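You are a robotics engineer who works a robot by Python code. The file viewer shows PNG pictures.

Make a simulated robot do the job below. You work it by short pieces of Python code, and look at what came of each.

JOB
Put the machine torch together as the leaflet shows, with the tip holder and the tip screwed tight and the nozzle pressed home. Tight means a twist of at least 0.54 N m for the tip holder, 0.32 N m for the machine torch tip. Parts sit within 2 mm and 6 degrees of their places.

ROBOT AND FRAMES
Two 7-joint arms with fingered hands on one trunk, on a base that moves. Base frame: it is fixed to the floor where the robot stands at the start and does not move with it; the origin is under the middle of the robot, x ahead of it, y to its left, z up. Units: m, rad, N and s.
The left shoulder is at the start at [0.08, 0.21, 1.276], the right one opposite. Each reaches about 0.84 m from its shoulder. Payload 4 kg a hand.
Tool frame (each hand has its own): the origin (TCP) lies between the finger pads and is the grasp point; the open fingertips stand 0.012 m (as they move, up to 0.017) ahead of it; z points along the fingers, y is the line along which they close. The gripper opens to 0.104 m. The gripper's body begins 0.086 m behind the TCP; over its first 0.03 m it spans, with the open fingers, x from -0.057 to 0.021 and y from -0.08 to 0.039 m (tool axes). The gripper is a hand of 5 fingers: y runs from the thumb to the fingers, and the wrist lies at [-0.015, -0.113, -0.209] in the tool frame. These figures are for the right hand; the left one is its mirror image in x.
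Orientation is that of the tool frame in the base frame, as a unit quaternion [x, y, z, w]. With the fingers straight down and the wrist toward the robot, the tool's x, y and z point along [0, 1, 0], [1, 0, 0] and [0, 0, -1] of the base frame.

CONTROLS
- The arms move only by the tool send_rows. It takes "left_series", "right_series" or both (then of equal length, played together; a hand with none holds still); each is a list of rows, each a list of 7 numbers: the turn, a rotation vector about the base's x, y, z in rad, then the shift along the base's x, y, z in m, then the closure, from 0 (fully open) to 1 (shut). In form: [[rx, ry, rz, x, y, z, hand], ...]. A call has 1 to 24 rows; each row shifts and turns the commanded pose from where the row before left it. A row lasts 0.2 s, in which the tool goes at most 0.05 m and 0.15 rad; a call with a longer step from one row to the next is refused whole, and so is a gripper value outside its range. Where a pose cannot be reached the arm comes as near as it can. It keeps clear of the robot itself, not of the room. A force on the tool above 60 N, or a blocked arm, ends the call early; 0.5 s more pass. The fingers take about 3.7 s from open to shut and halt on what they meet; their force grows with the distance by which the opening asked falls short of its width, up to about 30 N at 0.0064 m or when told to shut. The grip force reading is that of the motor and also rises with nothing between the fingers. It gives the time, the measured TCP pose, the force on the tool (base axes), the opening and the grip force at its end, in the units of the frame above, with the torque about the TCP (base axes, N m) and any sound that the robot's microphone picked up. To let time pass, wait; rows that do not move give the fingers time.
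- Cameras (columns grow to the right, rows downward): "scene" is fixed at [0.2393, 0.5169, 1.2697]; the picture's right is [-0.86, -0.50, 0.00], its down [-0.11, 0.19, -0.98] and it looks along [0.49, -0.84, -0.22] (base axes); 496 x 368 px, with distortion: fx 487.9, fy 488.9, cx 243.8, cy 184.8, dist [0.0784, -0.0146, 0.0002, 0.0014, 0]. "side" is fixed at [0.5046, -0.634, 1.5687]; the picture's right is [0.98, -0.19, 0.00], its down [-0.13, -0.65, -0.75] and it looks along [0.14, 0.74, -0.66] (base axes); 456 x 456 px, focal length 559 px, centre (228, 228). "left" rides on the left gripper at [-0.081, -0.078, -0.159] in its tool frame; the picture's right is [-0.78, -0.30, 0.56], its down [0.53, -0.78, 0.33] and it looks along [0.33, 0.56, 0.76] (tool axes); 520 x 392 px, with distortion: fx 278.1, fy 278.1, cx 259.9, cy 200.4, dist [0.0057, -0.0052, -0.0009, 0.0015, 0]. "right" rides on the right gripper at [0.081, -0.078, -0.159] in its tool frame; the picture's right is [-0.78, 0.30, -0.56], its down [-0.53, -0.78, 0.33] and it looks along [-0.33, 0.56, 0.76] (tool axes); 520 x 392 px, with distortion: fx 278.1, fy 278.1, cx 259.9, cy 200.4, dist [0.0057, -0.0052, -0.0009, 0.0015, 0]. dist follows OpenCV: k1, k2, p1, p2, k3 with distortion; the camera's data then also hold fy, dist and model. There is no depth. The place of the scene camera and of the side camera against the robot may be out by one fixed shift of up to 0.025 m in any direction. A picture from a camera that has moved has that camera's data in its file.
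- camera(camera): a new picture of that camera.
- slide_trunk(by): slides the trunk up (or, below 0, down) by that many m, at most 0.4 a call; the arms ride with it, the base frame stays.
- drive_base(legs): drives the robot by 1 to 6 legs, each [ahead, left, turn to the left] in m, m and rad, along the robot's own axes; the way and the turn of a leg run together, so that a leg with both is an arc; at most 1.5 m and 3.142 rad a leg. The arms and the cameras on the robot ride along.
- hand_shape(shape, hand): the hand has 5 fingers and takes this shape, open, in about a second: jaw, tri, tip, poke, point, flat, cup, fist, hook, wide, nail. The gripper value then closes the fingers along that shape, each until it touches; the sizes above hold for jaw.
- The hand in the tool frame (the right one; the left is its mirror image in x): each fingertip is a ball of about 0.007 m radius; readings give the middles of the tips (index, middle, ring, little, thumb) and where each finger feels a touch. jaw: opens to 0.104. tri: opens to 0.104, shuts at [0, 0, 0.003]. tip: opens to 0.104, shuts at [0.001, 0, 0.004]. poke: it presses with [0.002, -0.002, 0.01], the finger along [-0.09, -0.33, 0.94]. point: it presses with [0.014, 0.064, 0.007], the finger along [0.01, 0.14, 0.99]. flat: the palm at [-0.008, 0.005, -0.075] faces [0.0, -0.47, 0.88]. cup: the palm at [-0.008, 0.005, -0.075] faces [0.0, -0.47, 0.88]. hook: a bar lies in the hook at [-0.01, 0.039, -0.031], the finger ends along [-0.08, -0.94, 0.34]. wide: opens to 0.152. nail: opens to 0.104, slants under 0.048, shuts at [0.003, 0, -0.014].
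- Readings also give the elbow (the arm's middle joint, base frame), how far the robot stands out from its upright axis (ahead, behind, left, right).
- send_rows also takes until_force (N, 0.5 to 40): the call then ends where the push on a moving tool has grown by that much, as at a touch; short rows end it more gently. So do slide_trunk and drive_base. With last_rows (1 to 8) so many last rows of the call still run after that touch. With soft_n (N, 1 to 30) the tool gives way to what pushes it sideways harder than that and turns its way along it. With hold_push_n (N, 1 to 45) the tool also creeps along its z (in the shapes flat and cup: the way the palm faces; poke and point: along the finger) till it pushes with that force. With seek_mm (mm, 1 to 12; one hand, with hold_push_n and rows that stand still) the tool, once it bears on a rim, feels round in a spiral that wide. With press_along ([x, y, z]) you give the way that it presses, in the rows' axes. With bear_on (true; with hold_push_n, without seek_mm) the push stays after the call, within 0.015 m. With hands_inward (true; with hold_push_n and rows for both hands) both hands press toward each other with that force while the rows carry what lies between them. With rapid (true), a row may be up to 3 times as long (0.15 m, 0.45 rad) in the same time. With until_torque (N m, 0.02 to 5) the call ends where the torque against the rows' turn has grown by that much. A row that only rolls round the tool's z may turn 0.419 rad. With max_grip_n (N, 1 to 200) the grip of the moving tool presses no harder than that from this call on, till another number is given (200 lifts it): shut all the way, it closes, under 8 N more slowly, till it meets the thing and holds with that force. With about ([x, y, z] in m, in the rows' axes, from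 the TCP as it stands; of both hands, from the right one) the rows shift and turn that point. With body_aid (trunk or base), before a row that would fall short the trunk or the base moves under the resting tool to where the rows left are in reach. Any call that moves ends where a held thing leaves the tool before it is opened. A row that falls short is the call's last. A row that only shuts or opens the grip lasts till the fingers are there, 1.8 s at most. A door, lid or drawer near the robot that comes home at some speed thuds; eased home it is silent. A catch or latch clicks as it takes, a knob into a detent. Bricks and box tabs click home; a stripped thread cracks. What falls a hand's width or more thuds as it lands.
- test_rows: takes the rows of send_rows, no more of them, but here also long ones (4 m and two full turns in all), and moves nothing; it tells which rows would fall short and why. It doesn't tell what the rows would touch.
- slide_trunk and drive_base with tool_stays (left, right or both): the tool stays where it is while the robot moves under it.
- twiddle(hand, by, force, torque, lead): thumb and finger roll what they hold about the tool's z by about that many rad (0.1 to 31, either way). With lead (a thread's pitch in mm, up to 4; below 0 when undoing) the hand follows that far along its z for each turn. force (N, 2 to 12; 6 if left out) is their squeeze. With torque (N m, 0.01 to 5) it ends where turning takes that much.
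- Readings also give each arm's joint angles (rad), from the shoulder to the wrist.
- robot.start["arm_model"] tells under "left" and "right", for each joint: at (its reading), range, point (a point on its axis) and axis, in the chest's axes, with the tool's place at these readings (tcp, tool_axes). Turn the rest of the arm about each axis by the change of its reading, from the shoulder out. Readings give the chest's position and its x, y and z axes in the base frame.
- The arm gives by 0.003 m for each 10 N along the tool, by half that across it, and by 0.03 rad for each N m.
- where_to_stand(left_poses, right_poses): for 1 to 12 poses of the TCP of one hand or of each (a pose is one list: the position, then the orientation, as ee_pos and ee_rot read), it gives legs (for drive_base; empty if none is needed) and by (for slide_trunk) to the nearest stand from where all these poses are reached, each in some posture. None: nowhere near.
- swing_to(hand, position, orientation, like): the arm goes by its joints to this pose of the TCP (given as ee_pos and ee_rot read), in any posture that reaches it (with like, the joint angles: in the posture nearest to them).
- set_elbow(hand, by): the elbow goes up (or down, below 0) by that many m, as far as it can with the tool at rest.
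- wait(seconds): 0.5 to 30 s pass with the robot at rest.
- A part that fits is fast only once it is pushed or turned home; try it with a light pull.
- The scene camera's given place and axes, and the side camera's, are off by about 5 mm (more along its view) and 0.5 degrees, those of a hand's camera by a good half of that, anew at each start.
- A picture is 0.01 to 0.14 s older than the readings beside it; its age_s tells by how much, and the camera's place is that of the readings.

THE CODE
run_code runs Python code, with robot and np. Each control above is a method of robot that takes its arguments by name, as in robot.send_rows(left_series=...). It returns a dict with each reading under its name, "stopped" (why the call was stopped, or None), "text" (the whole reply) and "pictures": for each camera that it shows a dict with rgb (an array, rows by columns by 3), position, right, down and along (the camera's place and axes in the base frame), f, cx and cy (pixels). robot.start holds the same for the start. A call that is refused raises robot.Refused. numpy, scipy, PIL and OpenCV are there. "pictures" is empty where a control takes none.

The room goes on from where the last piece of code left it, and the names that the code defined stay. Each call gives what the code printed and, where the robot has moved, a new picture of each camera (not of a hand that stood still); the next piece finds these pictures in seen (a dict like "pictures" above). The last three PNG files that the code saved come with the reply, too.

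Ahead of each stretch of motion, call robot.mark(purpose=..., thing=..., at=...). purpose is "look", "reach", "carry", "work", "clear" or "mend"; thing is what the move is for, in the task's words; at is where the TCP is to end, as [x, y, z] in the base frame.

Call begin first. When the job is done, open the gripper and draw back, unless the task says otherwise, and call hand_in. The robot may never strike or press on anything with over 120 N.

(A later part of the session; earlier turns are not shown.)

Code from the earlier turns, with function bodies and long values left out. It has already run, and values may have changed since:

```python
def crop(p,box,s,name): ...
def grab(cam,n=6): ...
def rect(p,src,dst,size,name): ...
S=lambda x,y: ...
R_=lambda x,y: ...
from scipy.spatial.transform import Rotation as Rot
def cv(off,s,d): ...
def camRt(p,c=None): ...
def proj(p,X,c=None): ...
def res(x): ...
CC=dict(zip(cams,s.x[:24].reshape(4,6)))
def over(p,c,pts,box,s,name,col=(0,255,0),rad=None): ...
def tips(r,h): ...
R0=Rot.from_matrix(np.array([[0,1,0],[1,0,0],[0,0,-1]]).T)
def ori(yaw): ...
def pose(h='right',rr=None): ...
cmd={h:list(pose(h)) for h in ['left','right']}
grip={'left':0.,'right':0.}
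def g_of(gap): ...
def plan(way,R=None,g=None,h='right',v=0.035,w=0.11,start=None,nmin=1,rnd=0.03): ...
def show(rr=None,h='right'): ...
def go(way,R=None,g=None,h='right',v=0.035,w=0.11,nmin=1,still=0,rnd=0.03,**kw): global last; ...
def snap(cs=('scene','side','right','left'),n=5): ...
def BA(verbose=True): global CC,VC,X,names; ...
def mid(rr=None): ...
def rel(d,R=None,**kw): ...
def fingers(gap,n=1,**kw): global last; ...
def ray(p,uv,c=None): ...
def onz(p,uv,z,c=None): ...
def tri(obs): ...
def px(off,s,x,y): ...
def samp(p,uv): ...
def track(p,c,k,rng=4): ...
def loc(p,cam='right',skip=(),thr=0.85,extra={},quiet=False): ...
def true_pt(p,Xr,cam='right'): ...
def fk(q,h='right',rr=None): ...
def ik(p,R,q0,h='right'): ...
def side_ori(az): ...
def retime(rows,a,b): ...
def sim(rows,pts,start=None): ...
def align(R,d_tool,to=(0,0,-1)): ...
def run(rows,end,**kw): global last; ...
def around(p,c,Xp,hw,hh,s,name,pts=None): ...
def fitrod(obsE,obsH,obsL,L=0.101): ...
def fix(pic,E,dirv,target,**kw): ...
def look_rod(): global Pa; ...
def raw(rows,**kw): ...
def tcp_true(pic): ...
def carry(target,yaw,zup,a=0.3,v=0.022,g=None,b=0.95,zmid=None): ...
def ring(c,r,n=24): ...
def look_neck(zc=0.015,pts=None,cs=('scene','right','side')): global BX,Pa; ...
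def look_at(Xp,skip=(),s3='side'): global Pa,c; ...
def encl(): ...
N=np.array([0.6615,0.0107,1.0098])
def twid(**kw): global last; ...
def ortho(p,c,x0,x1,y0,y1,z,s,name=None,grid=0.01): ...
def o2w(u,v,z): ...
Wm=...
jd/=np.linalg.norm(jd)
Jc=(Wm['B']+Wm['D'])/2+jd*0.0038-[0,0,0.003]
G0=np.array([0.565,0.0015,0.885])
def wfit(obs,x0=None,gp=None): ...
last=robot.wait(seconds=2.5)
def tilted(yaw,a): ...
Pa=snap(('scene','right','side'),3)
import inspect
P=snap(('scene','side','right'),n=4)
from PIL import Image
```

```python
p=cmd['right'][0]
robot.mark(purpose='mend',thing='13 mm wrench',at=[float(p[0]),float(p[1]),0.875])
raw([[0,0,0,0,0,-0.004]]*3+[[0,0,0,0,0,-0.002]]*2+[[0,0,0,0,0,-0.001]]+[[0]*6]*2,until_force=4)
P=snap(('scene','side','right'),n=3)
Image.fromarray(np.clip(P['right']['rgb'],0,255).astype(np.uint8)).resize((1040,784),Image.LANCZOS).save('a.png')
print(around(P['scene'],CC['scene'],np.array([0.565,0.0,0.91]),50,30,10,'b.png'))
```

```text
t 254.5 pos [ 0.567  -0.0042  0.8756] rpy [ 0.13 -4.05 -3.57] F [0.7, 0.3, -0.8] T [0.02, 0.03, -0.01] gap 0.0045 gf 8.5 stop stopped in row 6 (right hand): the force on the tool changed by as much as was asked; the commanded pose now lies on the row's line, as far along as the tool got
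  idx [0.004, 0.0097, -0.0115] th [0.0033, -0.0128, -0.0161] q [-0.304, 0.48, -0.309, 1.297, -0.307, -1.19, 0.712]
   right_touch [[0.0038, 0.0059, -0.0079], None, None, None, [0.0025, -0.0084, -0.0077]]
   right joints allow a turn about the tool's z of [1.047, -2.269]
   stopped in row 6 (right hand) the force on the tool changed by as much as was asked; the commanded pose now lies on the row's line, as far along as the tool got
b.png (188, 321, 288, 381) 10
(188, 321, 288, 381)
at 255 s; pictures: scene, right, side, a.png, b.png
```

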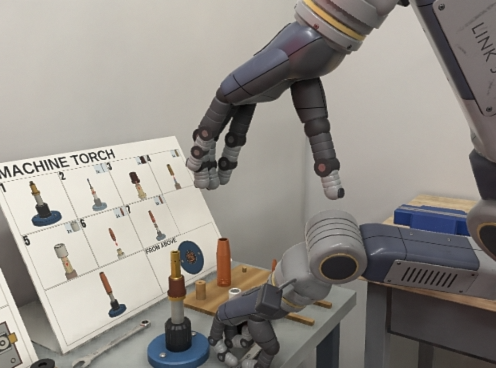

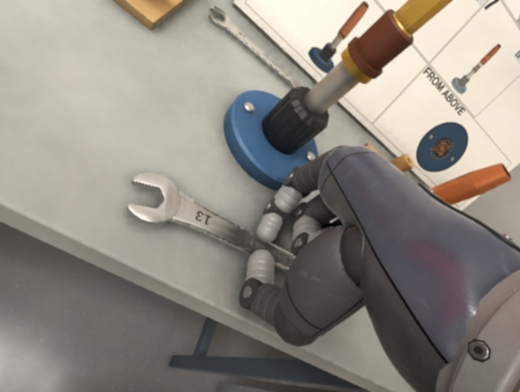

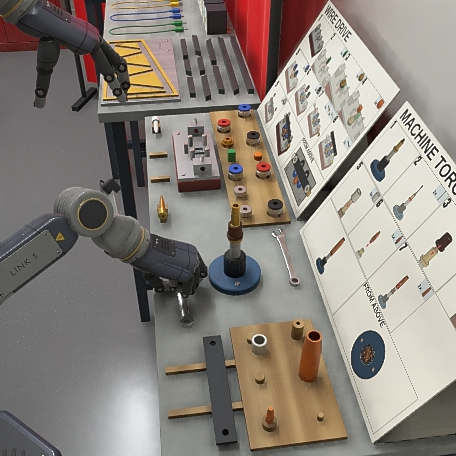

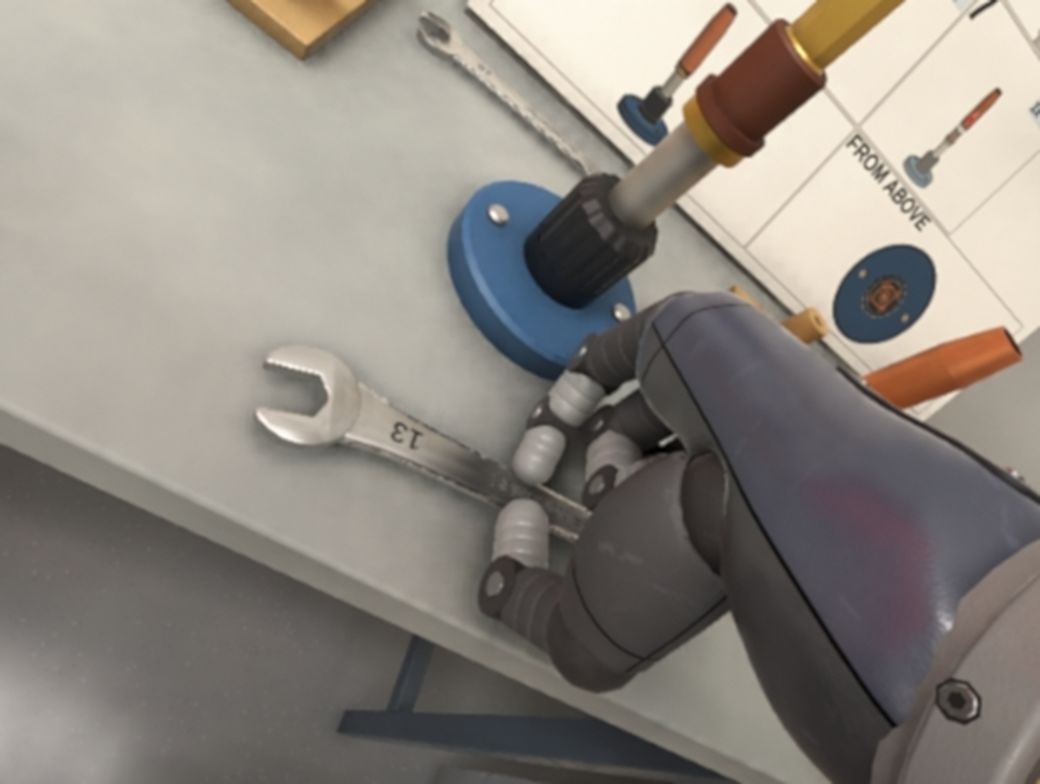

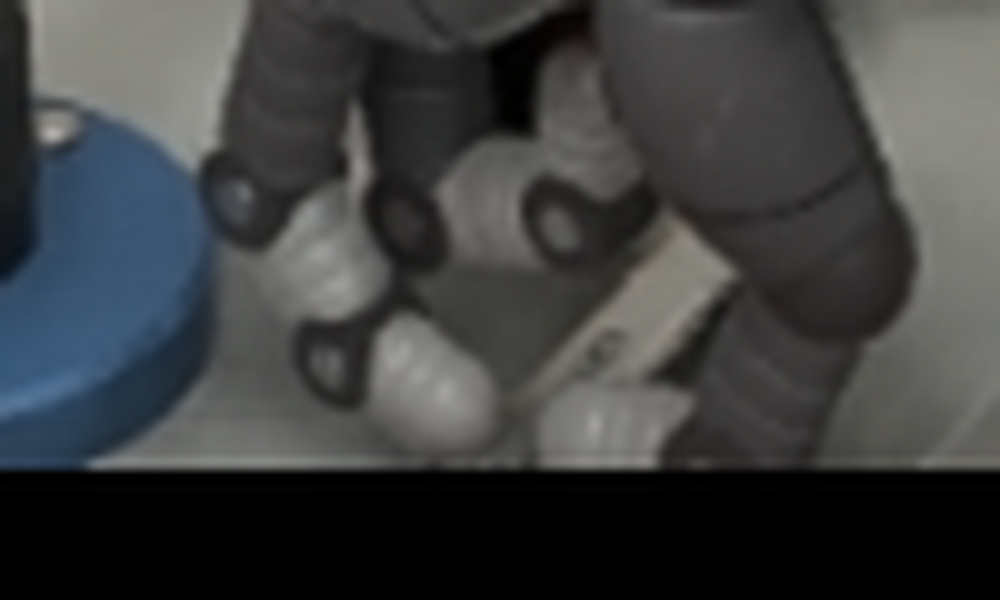

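```python
PT=np.array([0.004,-0.003,-0.0096])   # shank middle in the tool frame (free hold)
def wr_pose(yaw,a,back,z=1.012,sh=3):
    R=tilted(yaw,a); azs=np.radians(90+yaw+sh); azj=azs+np.radians(15)
    J=np.r_[N[:2],z]-back*np.array([np.cos(azj),np.sin(azj),0])
    Gp=J-0.078*np.array([np.cos(azs),np.sin(azs),0])
    return Gp-R.apply(PT),R
for yaw,a,b in [(21,-18,0.035),(21,-18,0),(21,-24,0.035),(5,-18,0),(-39,-18,0.035),(-55,-18,0)]:
    pt,R=wr_pose(yaw,a,b)
    rows,end=plan([cmd['right'][0]+[0,0,0.04],pt],R)
    print(yaw,a,b,pt,'cam',pt+R.apply([0.081,-0.078,-0.159]),'wrist',pt+R.apply([-0.015,-0.113,-0.209]),robot.test_rows(right_series=rows)['text'][:400])
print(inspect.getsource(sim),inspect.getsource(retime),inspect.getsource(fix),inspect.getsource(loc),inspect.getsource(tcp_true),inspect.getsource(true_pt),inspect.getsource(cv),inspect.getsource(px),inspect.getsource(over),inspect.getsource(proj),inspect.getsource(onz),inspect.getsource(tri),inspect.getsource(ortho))
```

```text
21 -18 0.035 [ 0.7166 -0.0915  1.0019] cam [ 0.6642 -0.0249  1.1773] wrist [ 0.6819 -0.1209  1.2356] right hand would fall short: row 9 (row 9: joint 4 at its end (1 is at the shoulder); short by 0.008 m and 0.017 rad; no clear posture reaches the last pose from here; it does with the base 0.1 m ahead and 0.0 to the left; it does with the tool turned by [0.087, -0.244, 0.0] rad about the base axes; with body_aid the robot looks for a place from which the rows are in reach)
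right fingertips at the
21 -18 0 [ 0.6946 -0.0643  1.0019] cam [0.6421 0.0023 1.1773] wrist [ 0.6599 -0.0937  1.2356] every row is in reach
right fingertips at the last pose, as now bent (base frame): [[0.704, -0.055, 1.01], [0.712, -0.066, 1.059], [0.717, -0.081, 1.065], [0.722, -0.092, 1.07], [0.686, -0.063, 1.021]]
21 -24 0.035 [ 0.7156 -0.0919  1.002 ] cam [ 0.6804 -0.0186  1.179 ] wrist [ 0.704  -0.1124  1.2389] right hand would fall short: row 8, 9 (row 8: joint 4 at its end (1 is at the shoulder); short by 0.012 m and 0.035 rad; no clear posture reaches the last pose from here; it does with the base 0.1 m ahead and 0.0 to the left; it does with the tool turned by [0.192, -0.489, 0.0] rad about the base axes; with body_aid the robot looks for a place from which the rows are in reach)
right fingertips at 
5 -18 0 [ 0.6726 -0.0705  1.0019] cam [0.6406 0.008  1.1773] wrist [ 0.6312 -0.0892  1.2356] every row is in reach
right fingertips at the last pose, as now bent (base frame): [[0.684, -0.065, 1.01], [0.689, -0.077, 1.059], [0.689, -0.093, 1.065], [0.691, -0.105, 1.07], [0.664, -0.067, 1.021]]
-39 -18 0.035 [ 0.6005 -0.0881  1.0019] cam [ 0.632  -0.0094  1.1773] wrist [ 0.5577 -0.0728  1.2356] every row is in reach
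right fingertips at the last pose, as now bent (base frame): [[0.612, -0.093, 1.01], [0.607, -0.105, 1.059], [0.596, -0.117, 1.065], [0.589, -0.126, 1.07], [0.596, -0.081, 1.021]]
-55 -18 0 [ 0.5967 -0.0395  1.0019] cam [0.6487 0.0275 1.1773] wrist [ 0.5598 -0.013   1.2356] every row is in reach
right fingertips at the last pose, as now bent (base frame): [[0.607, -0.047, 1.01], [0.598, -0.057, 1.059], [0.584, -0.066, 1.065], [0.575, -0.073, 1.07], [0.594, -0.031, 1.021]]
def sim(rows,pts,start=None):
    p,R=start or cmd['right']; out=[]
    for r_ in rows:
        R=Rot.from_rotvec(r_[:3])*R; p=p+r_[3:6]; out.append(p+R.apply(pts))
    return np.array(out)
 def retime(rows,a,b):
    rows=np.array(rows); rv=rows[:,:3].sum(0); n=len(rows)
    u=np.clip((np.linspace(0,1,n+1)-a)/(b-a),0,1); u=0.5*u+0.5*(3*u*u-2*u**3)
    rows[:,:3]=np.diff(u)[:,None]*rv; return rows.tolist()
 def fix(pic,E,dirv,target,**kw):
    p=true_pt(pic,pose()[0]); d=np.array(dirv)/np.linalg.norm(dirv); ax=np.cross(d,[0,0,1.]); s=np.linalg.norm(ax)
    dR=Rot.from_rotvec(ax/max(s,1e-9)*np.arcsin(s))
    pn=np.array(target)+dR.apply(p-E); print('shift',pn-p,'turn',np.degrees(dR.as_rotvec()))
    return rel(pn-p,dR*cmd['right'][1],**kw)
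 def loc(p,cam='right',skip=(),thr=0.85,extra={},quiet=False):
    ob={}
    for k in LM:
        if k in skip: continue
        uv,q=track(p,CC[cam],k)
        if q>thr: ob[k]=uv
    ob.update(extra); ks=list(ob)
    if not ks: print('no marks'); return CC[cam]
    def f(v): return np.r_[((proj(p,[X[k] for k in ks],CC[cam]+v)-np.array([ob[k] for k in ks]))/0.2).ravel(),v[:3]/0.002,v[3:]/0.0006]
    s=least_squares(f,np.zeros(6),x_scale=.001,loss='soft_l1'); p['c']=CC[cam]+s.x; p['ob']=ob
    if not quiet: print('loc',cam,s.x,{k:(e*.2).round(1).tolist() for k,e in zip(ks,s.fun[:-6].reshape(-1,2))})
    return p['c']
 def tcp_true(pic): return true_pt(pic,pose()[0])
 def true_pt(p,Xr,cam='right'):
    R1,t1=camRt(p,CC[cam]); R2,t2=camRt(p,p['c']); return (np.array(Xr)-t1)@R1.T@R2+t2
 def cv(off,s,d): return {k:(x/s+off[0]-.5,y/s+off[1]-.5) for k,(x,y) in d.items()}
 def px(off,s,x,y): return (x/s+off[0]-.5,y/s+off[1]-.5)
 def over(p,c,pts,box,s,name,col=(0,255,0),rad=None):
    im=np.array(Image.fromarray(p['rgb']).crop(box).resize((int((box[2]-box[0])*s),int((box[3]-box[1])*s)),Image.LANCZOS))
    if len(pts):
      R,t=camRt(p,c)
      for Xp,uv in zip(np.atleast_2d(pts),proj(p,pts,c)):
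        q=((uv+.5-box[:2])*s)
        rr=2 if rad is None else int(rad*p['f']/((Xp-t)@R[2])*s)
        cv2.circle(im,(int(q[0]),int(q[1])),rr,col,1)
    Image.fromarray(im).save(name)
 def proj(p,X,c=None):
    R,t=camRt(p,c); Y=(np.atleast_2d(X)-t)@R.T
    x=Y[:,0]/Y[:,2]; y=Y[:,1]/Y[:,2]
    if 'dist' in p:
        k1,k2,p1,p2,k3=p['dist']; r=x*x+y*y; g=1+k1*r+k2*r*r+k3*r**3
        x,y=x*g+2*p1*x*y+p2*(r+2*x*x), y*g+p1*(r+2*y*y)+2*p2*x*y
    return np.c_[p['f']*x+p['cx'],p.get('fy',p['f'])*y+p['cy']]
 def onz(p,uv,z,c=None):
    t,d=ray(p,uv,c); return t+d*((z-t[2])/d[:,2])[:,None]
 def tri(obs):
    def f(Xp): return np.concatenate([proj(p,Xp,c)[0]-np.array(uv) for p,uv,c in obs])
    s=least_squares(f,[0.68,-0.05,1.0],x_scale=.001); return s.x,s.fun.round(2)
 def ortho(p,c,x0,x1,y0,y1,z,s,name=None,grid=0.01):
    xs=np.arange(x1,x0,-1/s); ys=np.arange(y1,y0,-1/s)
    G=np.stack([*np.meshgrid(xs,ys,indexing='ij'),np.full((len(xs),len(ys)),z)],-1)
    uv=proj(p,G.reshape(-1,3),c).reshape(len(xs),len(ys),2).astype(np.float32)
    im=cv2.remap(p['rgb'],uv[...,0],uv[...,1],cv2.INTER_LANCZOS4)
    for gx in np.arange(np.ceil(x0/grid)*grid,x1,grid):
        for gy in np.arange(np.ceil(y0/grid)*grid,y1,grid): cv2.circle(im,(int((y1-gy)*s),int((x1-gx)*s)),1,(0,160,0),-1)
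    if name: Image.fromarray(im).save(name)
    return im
at 255 s; pictures: scene, side
```

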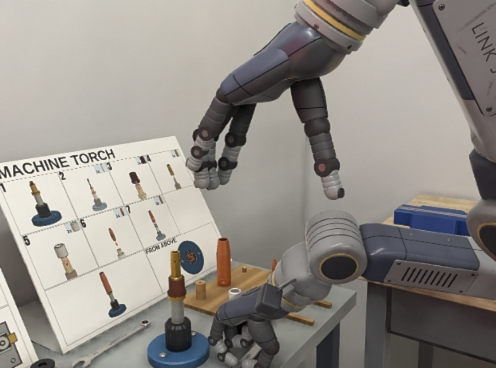

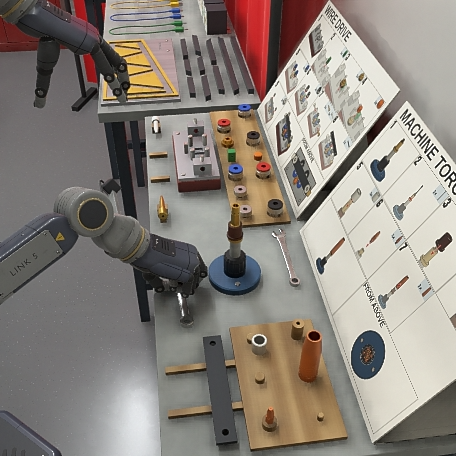

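```python
for yaw,a,b in [(-60,-18,0),(-70,-18,0),(-80,-18,0),(-90,-18,0)]:
    pt,R=wr_pose(yaw,a,b)
    rows,end=plan([cmd['right'][0]+[0,-0.03,0.04],pt],R)
    print(yaw,a,b,pt,'cam',pt+R.apply([0.081,-0.078,-0.159]),'wrist',pt+R.apply([-0.015,-0.113,-0.209]),robot.test_rows(right_series=rows)['text'][:200])
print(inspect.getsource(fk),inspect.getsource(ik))
print([j['range'] for j in robot.start['arm_model']['right']['joints']] if 'joints' in robot.start['arm_model']['right'] else robot.start['arm_model']['right'])
```

```text
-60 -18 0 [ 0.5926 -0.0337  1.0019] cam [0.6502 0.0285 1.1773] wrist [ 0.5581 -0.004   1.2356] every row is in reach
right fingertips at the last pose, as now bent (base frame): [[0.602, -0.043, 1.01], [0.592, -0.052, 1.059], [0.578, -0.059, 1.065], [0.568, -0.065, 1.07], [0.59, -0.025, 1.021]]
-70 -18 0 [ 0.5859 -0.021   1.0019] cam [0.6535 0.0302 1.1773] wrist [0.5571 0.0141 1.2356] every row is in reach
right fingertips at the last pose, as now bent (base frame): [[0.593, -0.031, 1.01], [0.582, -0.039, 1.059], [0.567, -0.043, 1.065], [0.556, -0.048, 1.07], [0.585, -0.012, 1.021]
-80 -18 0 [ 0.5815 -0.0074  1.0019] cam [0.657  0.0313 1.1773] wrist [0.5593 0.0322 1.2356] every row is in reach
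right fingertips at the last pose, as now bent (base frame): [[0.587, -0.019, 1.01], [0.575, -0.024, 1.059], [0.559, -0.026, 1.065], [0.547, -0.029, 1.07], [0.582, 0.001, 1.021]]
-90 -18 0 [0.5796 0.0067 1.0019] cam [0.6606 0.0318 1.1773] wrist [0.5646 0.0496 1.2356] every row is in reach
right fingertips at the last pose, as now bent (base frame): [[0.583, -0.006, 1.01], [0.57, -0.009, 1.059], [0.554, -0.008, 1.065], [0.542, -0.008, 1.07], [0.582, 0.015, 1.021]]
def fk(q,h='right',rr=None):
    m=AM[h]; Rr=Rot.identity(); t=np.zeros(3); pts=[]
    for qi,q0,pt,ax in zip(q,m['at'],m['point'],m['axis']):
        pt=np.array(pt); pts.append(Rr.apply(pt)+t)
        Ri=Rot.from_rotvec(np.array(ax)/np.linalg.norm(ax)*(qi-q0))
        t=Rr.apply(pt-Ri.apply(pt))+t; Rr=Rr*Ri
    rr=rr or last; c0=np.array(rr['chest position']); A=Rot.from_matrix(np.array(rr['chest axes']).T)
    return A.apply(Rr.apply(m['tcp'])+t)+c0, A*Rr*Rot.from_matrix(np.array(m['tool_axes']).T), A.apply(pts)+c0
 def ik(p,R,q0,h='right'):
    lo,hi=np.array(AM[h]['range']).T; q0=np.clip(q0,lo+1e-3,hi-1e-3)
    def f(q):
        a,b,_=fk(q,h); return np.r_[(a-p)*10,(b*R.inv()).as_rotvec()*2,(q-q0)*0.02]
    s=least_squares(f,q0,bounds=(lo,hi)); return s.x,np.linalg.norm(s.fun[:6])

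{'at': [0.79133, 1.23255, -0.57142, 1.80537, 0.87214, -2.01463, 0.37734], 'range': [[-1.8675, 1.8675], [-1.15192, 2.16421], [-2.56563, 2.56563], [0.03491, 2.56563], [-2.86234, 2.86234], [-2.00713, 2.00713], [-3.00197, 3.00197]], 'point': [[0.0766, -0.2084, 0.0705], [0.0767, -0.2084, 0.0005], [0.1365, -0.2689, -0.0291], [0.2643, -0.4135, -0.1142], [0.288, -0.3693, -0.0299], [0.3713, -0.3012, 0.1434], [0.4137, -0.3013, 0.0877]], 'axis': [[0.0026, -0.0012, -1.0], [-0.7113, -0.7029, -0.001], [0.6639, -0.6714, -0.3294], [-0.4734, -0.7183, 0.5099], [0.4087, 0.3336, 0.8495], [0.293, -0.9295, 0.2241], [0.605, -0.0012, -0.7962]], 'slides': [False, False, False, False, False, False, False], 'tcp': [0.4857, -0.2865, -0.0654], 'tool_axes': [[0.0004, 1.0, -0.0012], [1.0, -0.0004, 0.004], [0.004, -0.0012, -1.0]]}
at 255 s; pictures: scene, side
```

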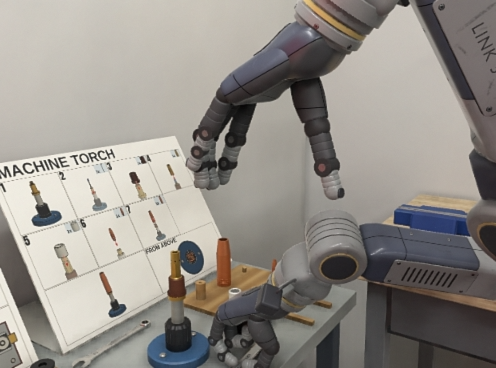

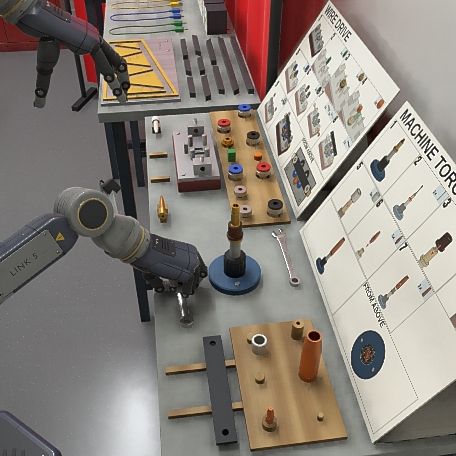

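```python
pt,R=wr_pose(-39,-18,0.03)
robot.mark(purpose='carry',thing='13 mm wrench',at=pt.tolist())
p0,R0_=cmd['right']; R1=tilted(-3.4,-16)
Gp=p0+R0_.apply(PT)+[0.002,-0.004,0.022]
rows,end=plan([Gp-R1.apply(PT)],R1,v=0.005,w=0.07)
rows=retime(rows,0.1,1.0)
print(len(rows))
run(rows,end)
P=snap(('scene','side','right'),n=3)
Image.fromarray(np.clip(P['right']['rgb'],0,255).astype(np.uint8)).resize((1040,784),Image.LANCZOS).save('a.png')
print(around(P['scene'],CC['scene'],np.array([0.565,0.02,0.92]),60,35,9,'b.png'))
print(around(P['side'],CC['side'],np.array([0.565,0.0,0.905]),50,60,8,'c.png'))
```

```text
7
t 256.5 pos [ 0.5643 -0.0068  0.8974] rpy [-0.09 15.86 -3.61] F [0.2, -0.4, 0.1] T [0.01, 0.01, -0.01] gap 0.0045 gf 7.7 stop None
  idx [0.004, 0.0097, -0.0115] th [0.0034, -0.0132, -0.0153] q [-0.304, 0.73, -0.216, 1.089, -0.049, -1.489, 0.545]
   right_touch [[0.0034, 0.005, -0.0073], None, None, None, [0.0012, -0.0081, -0.0077]]
   right joints allow a turn about the tool's z of [0.873, -1.571]
b.png (171, 316, 291, 386) 9
(171, 316, 291, 386)
c.png (128, 218, 228, 338) 8
(128, 218, 228, 338)
at 257 s; pictures: scene, right, side, a.png, b.png, c.png
```

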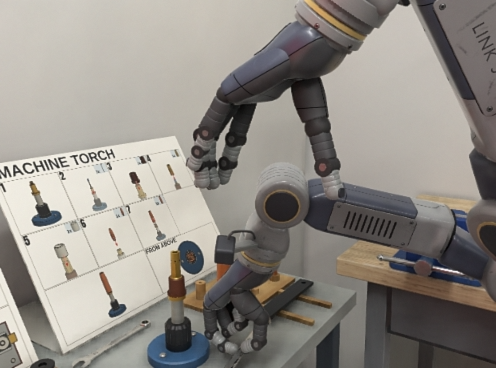

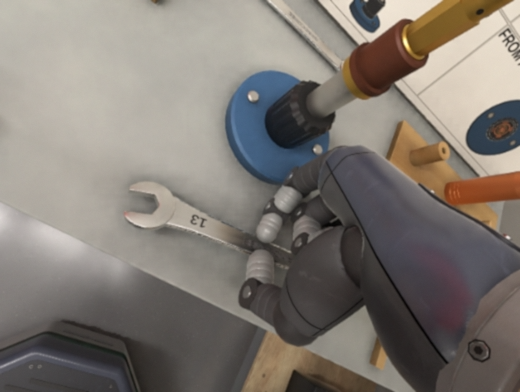

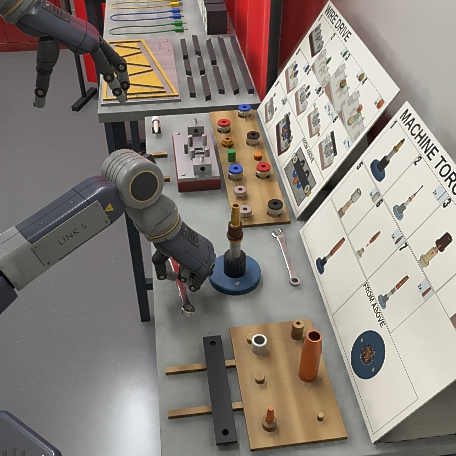

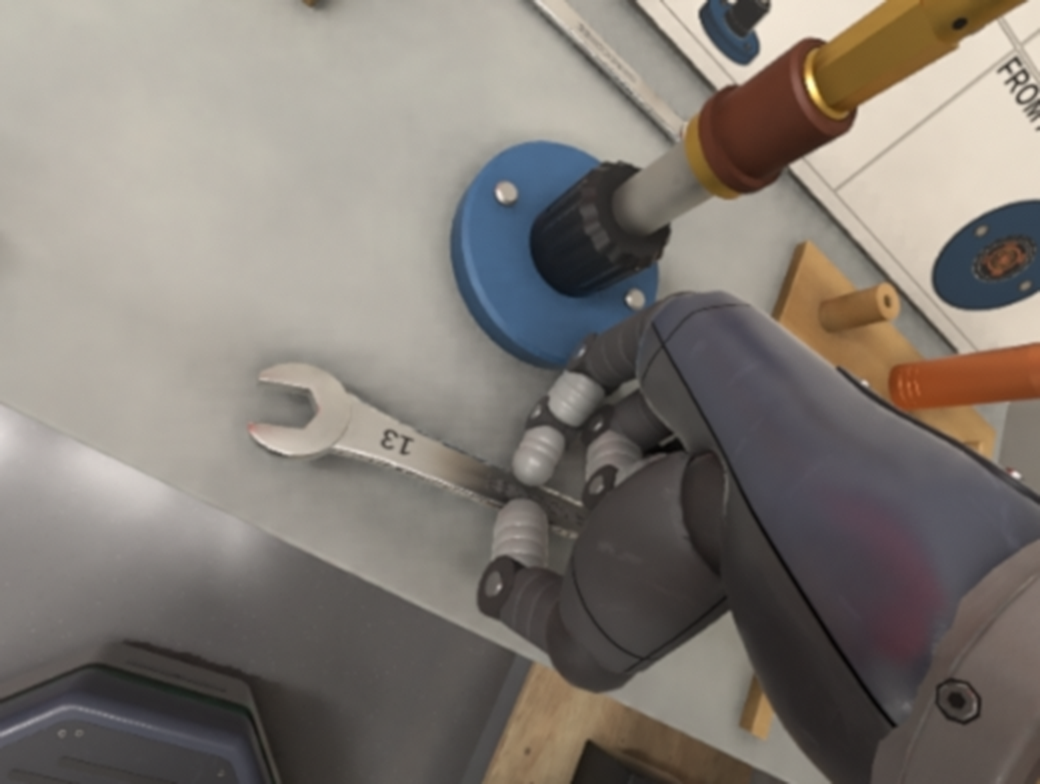

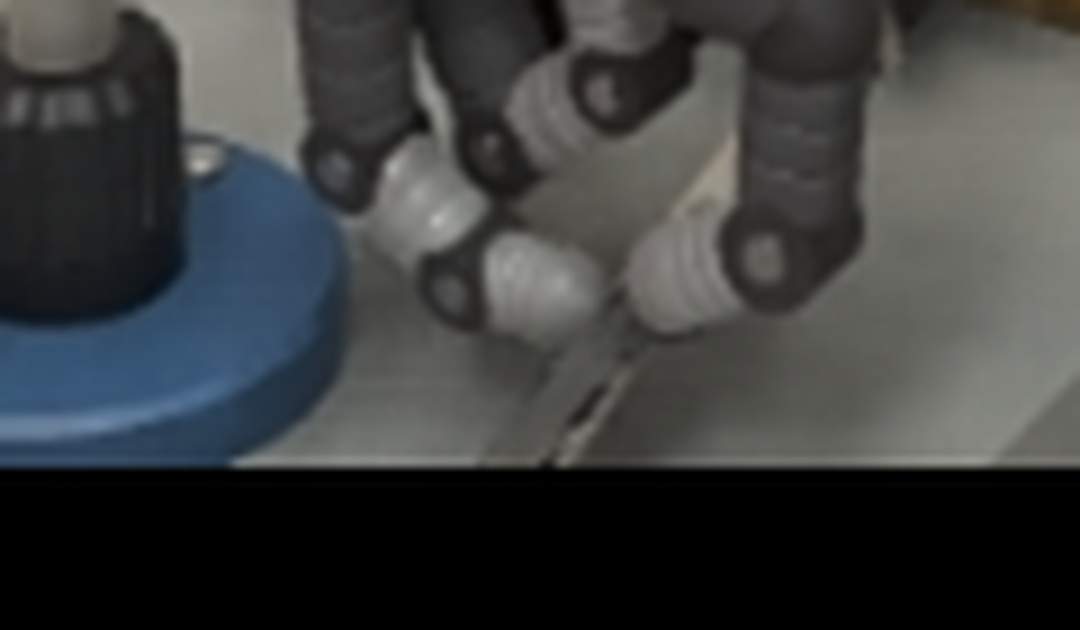

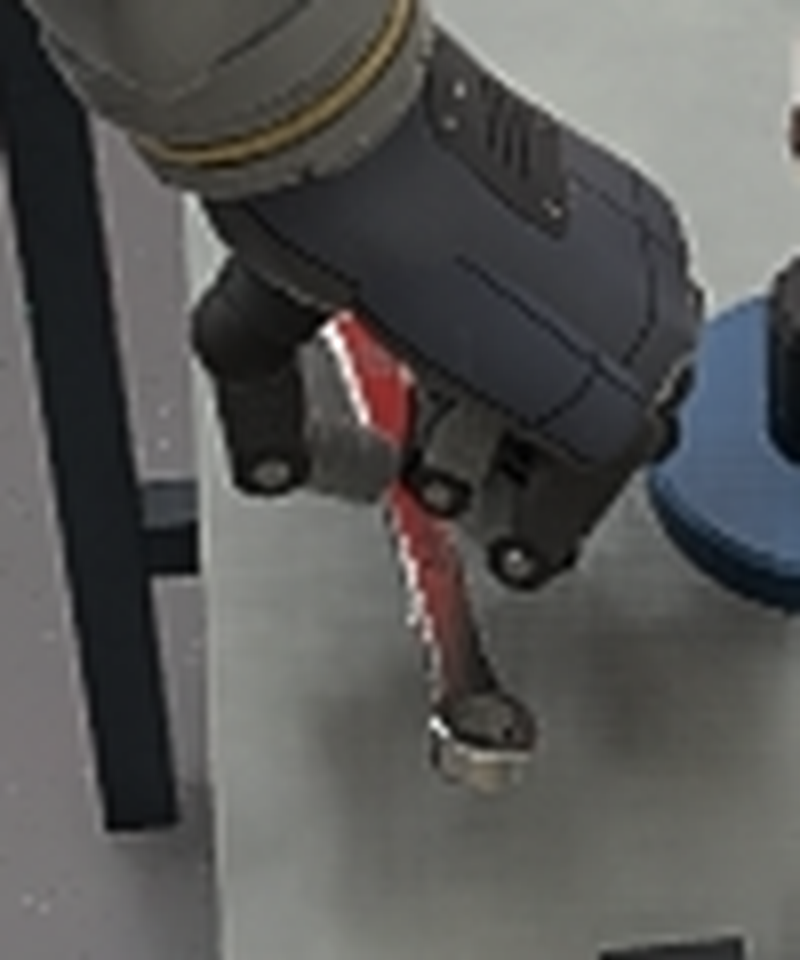

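```python
c=loc(P['right'],skip=('ins','hold','cpm','cpp','h1'))
crop(P['right'],(115,170,235,260),9,'a.png')
```

```text
loc right [ 0.     -0.0042  0.0005  0.0004  0.0002 -0.0003] {'sm': [-0.0, 0.1], 'stand': [0.1, -0.1]}
at 257 s; pictures: a.png
```

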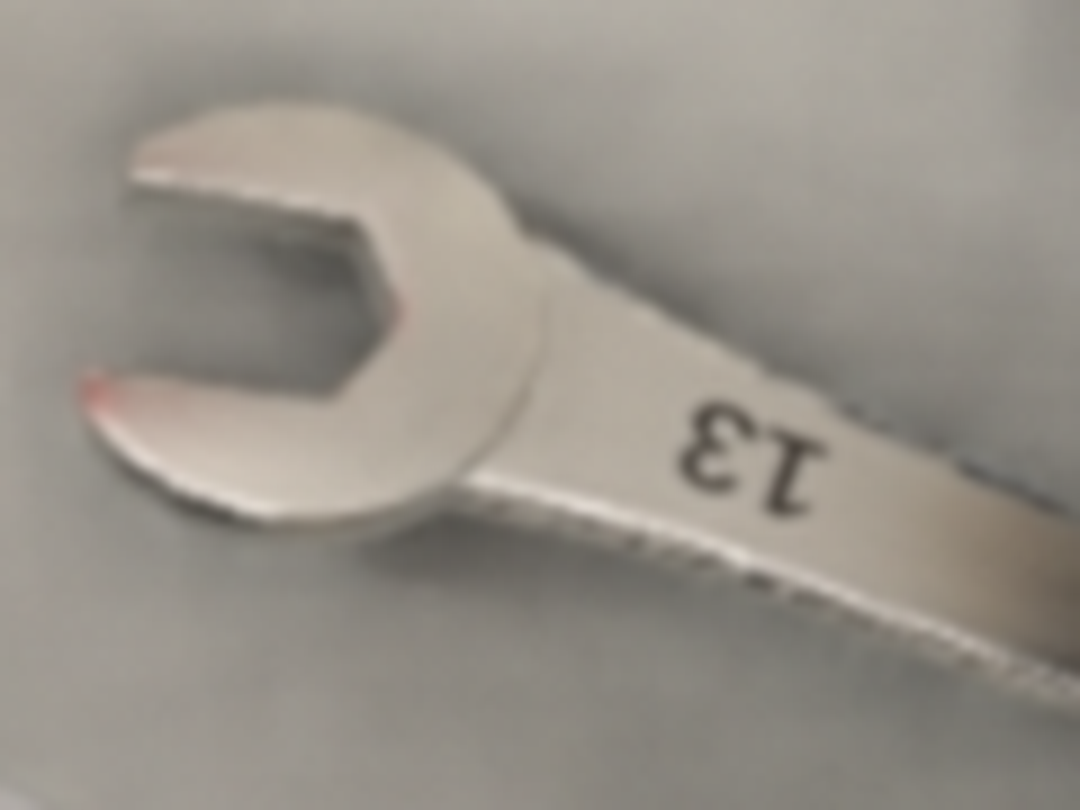

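```python
o1=cv((115,170),9,dict(A=(133,178),B=(360,218),C=(405,315),D=(333,400),E=(88,374),T=(752,460)))
o2=cv((128,218),8,dict(Rg=(485,722)))
pp,RR=pose()
Rw,J=wfit([(P['right'],c,o1),(P['side'],CC['side'],o2)],gp=pp+RR.apply([0.003,-0.0015,-0.0085]))
print('wrench in tool: normal',RR.inv().apply(Rw.apply([0,0,1])),'jaw',RR.inv().apply(J-tcp_true(P['right'])),'dir',RR.inv().apply(Rw.apply(jd)))
```

```text
[ 0.2 -2.5 -0.4 -0.1 -0.   0.8 -0.6  0.1  0.6 -0.1  0.   0.8  0.5 -0.3  0.5 -2.7 -0.5]
rpy [-6.6557 15.9276  4.7378] grip pt [ 0.5664 -0.0093  0.9049] jaw [0.5592 0.069  0.8945] az 107.9511670906731 normal [0.2621 0.138  0.9551]
wrench in tool: normal [ 0.1526 -0.0177 -0.9881] jaw [ 0.0763 -0.0088  0.0061] dir [ 0.929  -0.3386  0.1496]
at 257 s; pictures: none, as the robot has not moved
```

```python
WT=dict(n=RR.inv().apply(Rw.apply([0,0,1])),J=RR.inv().apply(J-tcp_true(P['right'])),d=RR.inv().apply(Rw.apply(jd)))
def wpose(az,back,z,WT):
    d=np.array([np.cos(np.radians(az)),np.sin(np.radians(az)),0])
    R=Rot.align_vectors([[0,0,1],d],[WT['n'],WT['d']])[0]
    return np.r_[N[:2],z]-back*d-R.apply(WT['J']),R
pt,R=wpose(128.5,0.03,1.013,WT)
print(pt,(R*R0.inv()).as_euler('xyz',degrees=True))
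rows,end=plan([[0.575,-0.05,0.95],[0.64,-0.092,0.998],pt],R,v=0.018,w=0.06,rnd=0.05)
S=sim(rows,np.array([WT['J']+0.012*WT['d'],[-0.08,0.008,-0.02],[0.081,-0.078,-0.159]]))
print(len(rows)); print(np.c_[S[:,0],np.linalg.norm(S[:,0,:2]-N[:2],axis=1),S[:,1],np.linalg.norm(S[:,2]-[0.51,0.118,1.175],axis=1)])
print(robot.test_rows(right_series=rows)['text'][:200])
```

```text
[ 0.7129 -0.0823  1.0073] [ 8.7813  1.0161 18.703 ]
17
[[ 0.5563  0.0759  0.8984  0.1238  0.5757 -0.0928  0.9187  0.1132]
 [ 0.5563  0.0701  0.9061  0.1208  0.578  -0.0984  0.9254  0.11  ]
 [ 0.5563  0.063   0.9156  0.1175  0.5808 -0.1053  0.9335  0.1074]
 [ 0.5566  0.0547  0.9265  0.1137  0.5844 -0.1133  0.943   0.1066]
 [ 0.5589  0.0455  0.9382  0.1084  0.5903 -0.1219  0.9532  0.1088]
 [ 0.5635  0.036   0.95    0.1012  0.5989 -0.1307  0.9634  0.1143]
 [ 0.5705  0.0266  0.9614  0.0923  0.6101 -0.1393  0.9731  0.1228]
 [ 0.5794  0.0175  0.9721  0.0824  0.6232 -0.1474  0.9822  0.1334]
 [ 0.5895  0.009   0.9819  0.072   0.6377 -0.1548  0.9905  0.1453]
 [ 0.6009  0.0021  0.9907  0.0612  0.6535 -0.1605  0.9979  0.1572]
 [ 0.6133 -0.0029  0.9979  0.0501  0.67   -0.1641  1.0039  0.1683]
 [ 0.626  -0.0056  1.0034  0.039   0.6867 -0.1655  1.0083  0.1779]
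 [ 0.6384 -0.006   1.0068  0.0285  0.7027 -0.1644  1.0107  0.1855]
 [ 0.6496 -0.0052  1.0089  0.0199  0.7171 -0.1622  1.012   0.1919]
 [ 0.6592 -0.0044  1.0106  0.0153  0.7295 -0.1603  1.0131  0.1975]
 [ 0.667  -0.0038  1.012   0.0155  0.7396 -0.1586  1.014   0.2023]
 [ 0.6727 -0.0034  1.013   0.018   0.7469 -0.1574  1.0147  0.2059]]
every row is in reach
right fingertips at the last pose, as now bent (base frame): [[0.721, -0.076, 1.019], [0.717, -0.099, 1.064], [0.719, -0.116, 1.067], [0.722, -0.128, 1.071], [0.699, -0.085, 1.02
at 257 s; pictures: scene, side
```

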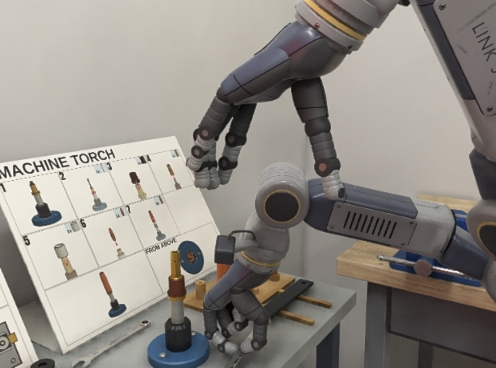

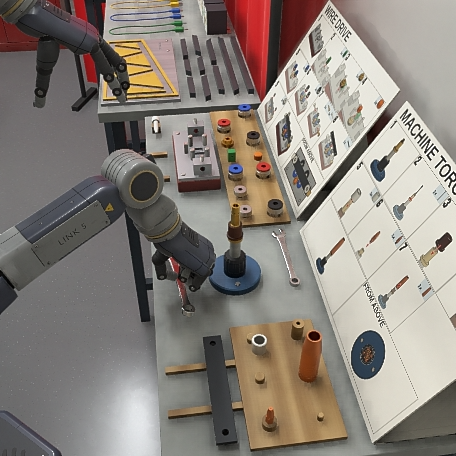

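```python
pt,R=wpose(128.5,0.033,1.013,WT)
rows,end=plan([[0.58,-0.055,0.95],[0.665,-0.105,1.002],pt],R,v=0.018,w=0.06,rnd=0.05)
S=sim(rows,np.array([WT['J']+0.012*WT['d']])); dmin=np.linalg.norm(S[:,0,:2]-N[:2],axis=1); print(dmin[-6:])
assert dmin.min()>0.02 and robot.test_rows(right_series=rows)['text'].startswith('every')
robot.mark(purpose='carry',thing='13 mm wrench',at=wpose(128.5,0,1.013,WT)[0].tolist())
run(rows,end)
def look_w(zc=0.003,sh=(0.01,-0.015)):
    global Pa,BX
    Pa=snap(('scene','right','side'),n=4); c=loc(Pa['right'],skip=('ins','peg2','hold','noz','dif','peg1','stand','cpm','cpp','h1')); Pa['right']['c']=c; print('tcp',tcp_true(Pa['right']),'cmd',cmd['right'][0])
    pts=[N+[0,0,z] for z in np.arange(-0.03,0.061,0.01)]
    C_=N+[sh[0],sh[1],zc]
    BX={'right':(around(Pa['right'],c,C_,65,50,9,'a.png',pts),9),'scene':(around(Pa['scene'],CC['scene'],C_,40,30,14,'b.png',pts),14),'side':(around(Pa['side'],CC['side'],C_+[0.025,-0.06,0],50,60,9,'c.png',pts),9)}
look_w()
```

```text
[0.0406 0.0335 0.0265 0.0214 0.0201 0.021 ]
t 260.4 pos [ 0.7141 -0.0852  1.0058] rpy [ 8.81  1.11 18.62] F [-0.6, 1.0, -0.9] T [0.01, -0.04, 0.0] gap 0.0043 gf 8.1 stop None
  idx [0.0044, 0.0074, -0.0146] th [0.0043, -0.0137, -0.0136] q [-0.059, 1.093, -0.075, 0.724, 0.333, -1.223, -0.176]
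   right_touch [[0.0037, 0.0028, -0.0118], None, None, None, [0.002, -0.0087, -0.006]]
   right joints allow a turn about the tool's z of [1.222, -0.524]
loc right [ 0.0013  0.0005  0.0004 -0.0001  0.0005 -0.0001] {'sm': [-0.0, 0.0]}
tcp [ 0.7135 -0.0856  1.0056] cmd [ 0.7147 -0.0846  1.0073]
a.png (55, 152, 185, 252) 9
b.png (136, 233, 216, 293) 14
c.png (218, 186, 318, 306) 9
at 260 s; pictures: scene, right, side, a.png, b.png, c.png
```

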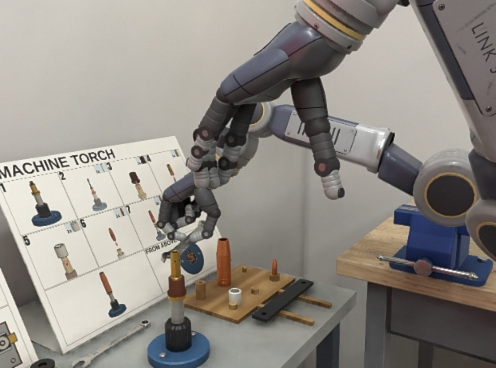

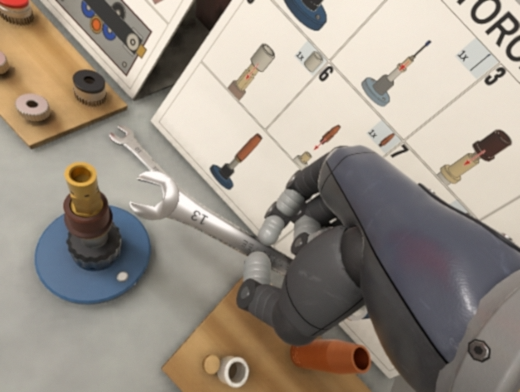

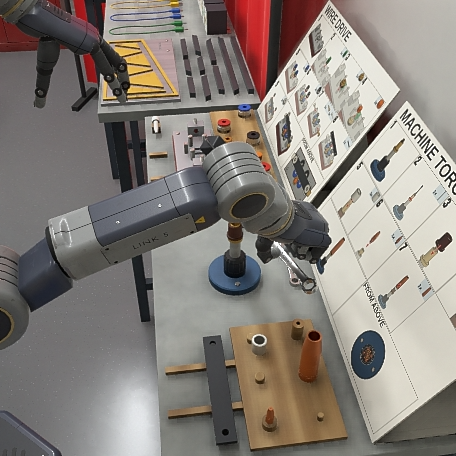

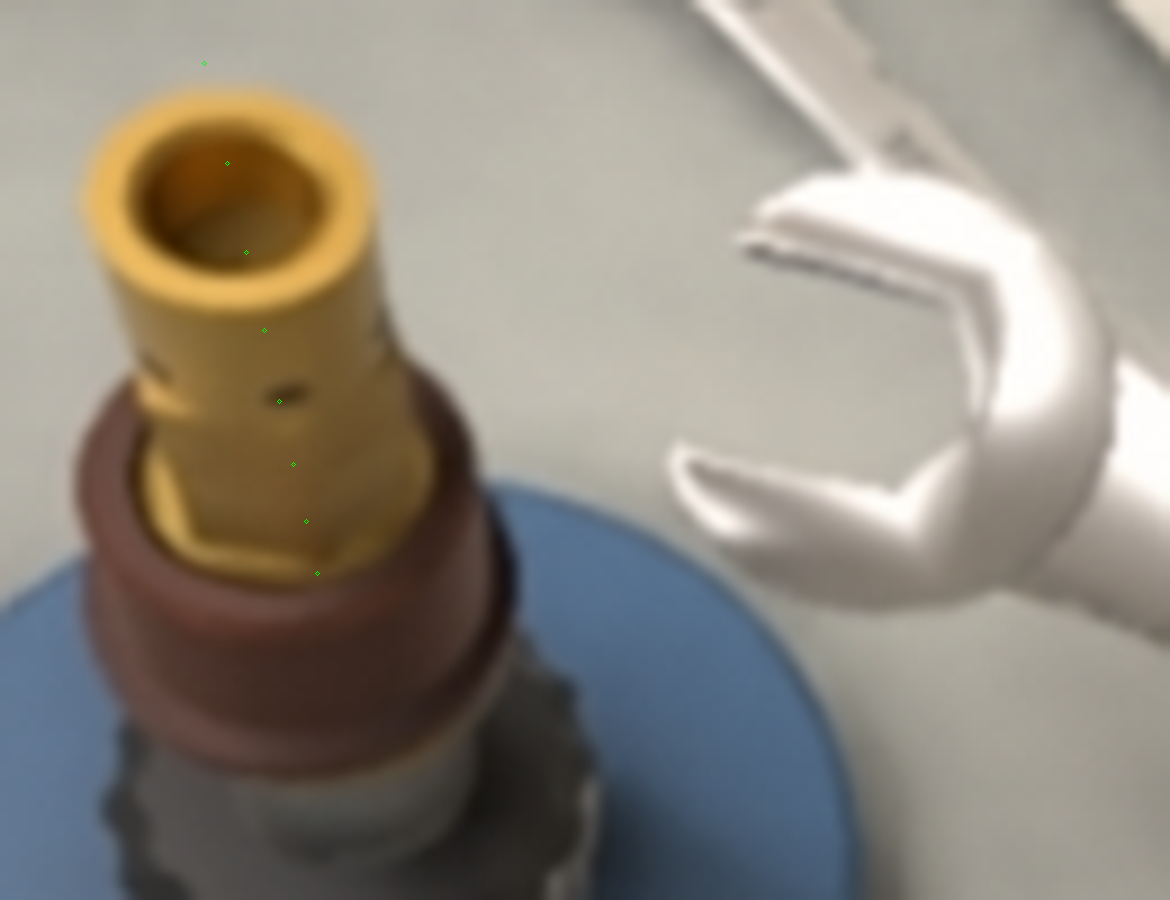

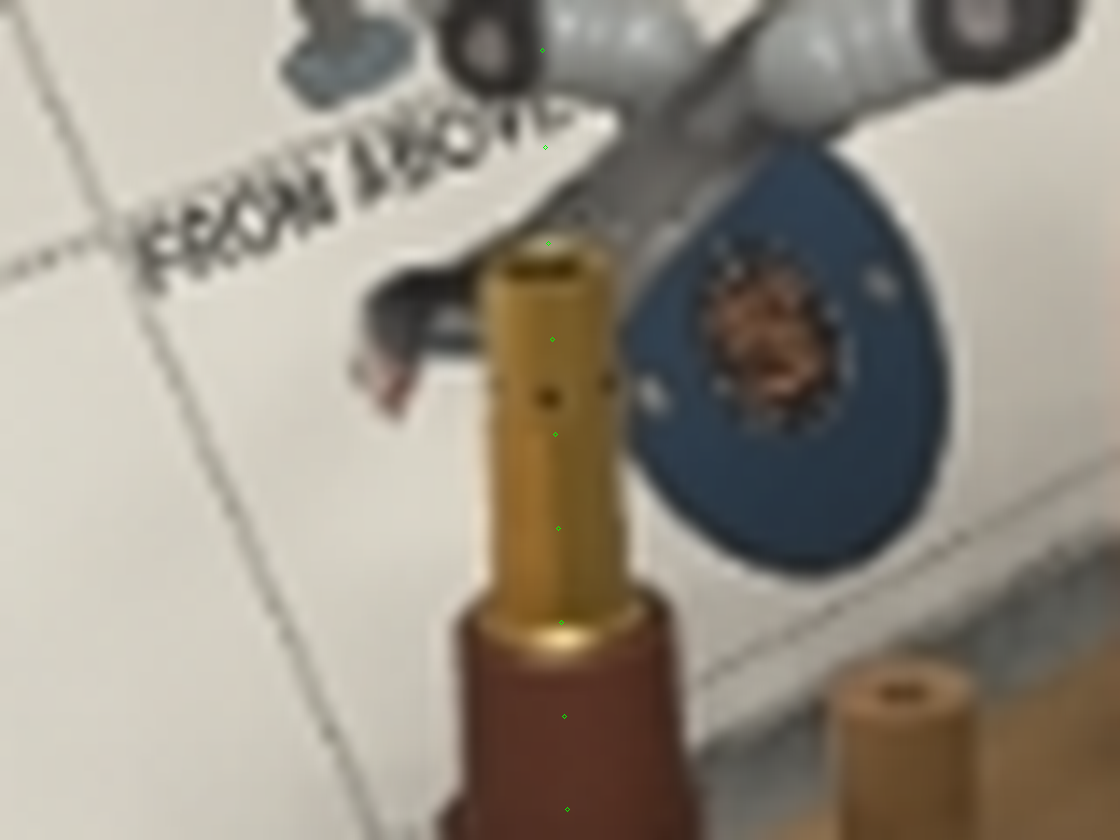

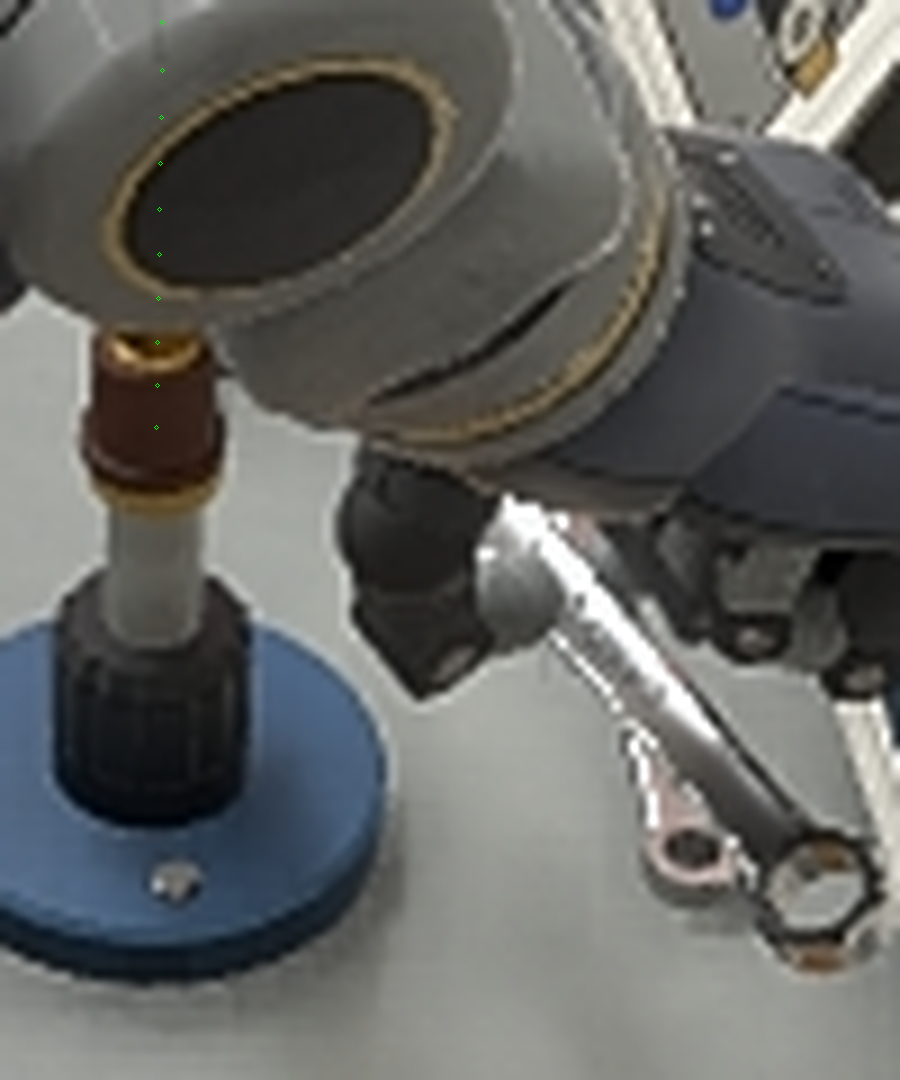

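```python
o1=cv(BX['right'][0][:2],9,dict(A=(752,215),B=(992,272),C=(998,400),D=(895,493),E=(678,442)))
o1['T']=(199.5,217.5)
o2=cv(BX['side'][0][:2],9,dict(Rg=(820,885)))
o3=cv(BX['scene'][0][:2],14,dict(A=(412,365)))
pp,RR=pose()
del o1['T']
Rw,J=wfit([(Pa['right'],Pa['right']['c'],o1),(Pa['side'],CC['side'],o2),(Pa['scene'],CC['scene'],o3)],x0=[0,0,0.4],gp=pp+RR.apply([0.003,-0.003,-0.009]))
WT=dict(n=RR.inv().apply(Rw.apply([0,0,1])),J=RR.inv().apply(J-tcp_true(Pa['right'])),d=RR.inv().apply(Rw.apply(jd)))
print(WT)
for az in (128.5,68.5):
  for b in (0.022,0):
    pt,R=wpose(az,b,1.013,WT); rows,end=plan([pt],R)
    print(az,b,pt,(R*R0.inv()).as_euler('xyz',degrees=True),robot.test_rows(right_series=rows)['text'][:300])
```

```text
[-0.4  0.9 -6.3  3.7 -0.7 -0.   3.3 -3.   1.2 -2.2 -0.1  0.2  0.5 -0.2  0.2 -1.2  0.8]
rpy [ -1.6513 -19.3308  19.6071] grip pt [ 0.7114 -0.087   1.0169] jaw [ 0.6877 -0.0114  1.0145] az 120.26423710820696 normal [-0.3214 -0.0839  0.9432]
{'n': array([ 0.1664, -0.3495, -0.9221]), 'J': array([ 0.079 , -0.0009,  0.0033]), 'd': array([ 0.9485, -0.199 ,  0.2466])}
128.5 0.022 [ 0.7071 -0.0781  1.0026] [10.2292 20.4552 26.2354] every row is in reach
right fingertips at the last pose, as now bent (base frame): [[0.716, -0.071, 1.013], [0.731, -0.087, 1.056], [0.737, -0.103, 1.059], [0.742, -0.114, 1.062], [0.698, -0.08, 1.02]]
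128.5 0 [ 0.6935 -0.0608  1.0026] [10.2292 20.4552 26.2354] right hand would fall short: row 5 (row 5: joint 4 at its end (1 is at the shoulder); short by 0.003 m and 0.052 rad; no clear posture reaches the last pose from here; it does with the base 0.1 m ahead and 0.0 to the left; it does with the tool turned by [0.105, -0.244, -0.035] rad about the base ax
68.5 0.022 [ 0.6075 -0.0732  1.0026] [ 10.2292  20.4552 -33.7646] every row is in reach
right fingertips at the last pose, as now bent (base frame): [[0.617, -0.078, 1.013], [0.611, -0.098, 1.056], [0.6, -0.111, 1.06], [0.593, -0.122, 1.063], [0.601, -0.067, 1.021]]
68.5 0 [ 0.6155 -0.0527  1.0026] [ 10.2292  20.4552 -33.7646] every row is in reach
right fingertips at the last pose, as now bent (base frame): [[0.625, -0.058, 1.013], [0.619, -0.078, 1.056], [0.608, -0.091, 1.06], [0.601, -0.102, 1.063], [0.609, -0.047, 1.021]]
at 260 s; pictures: scene, side
```

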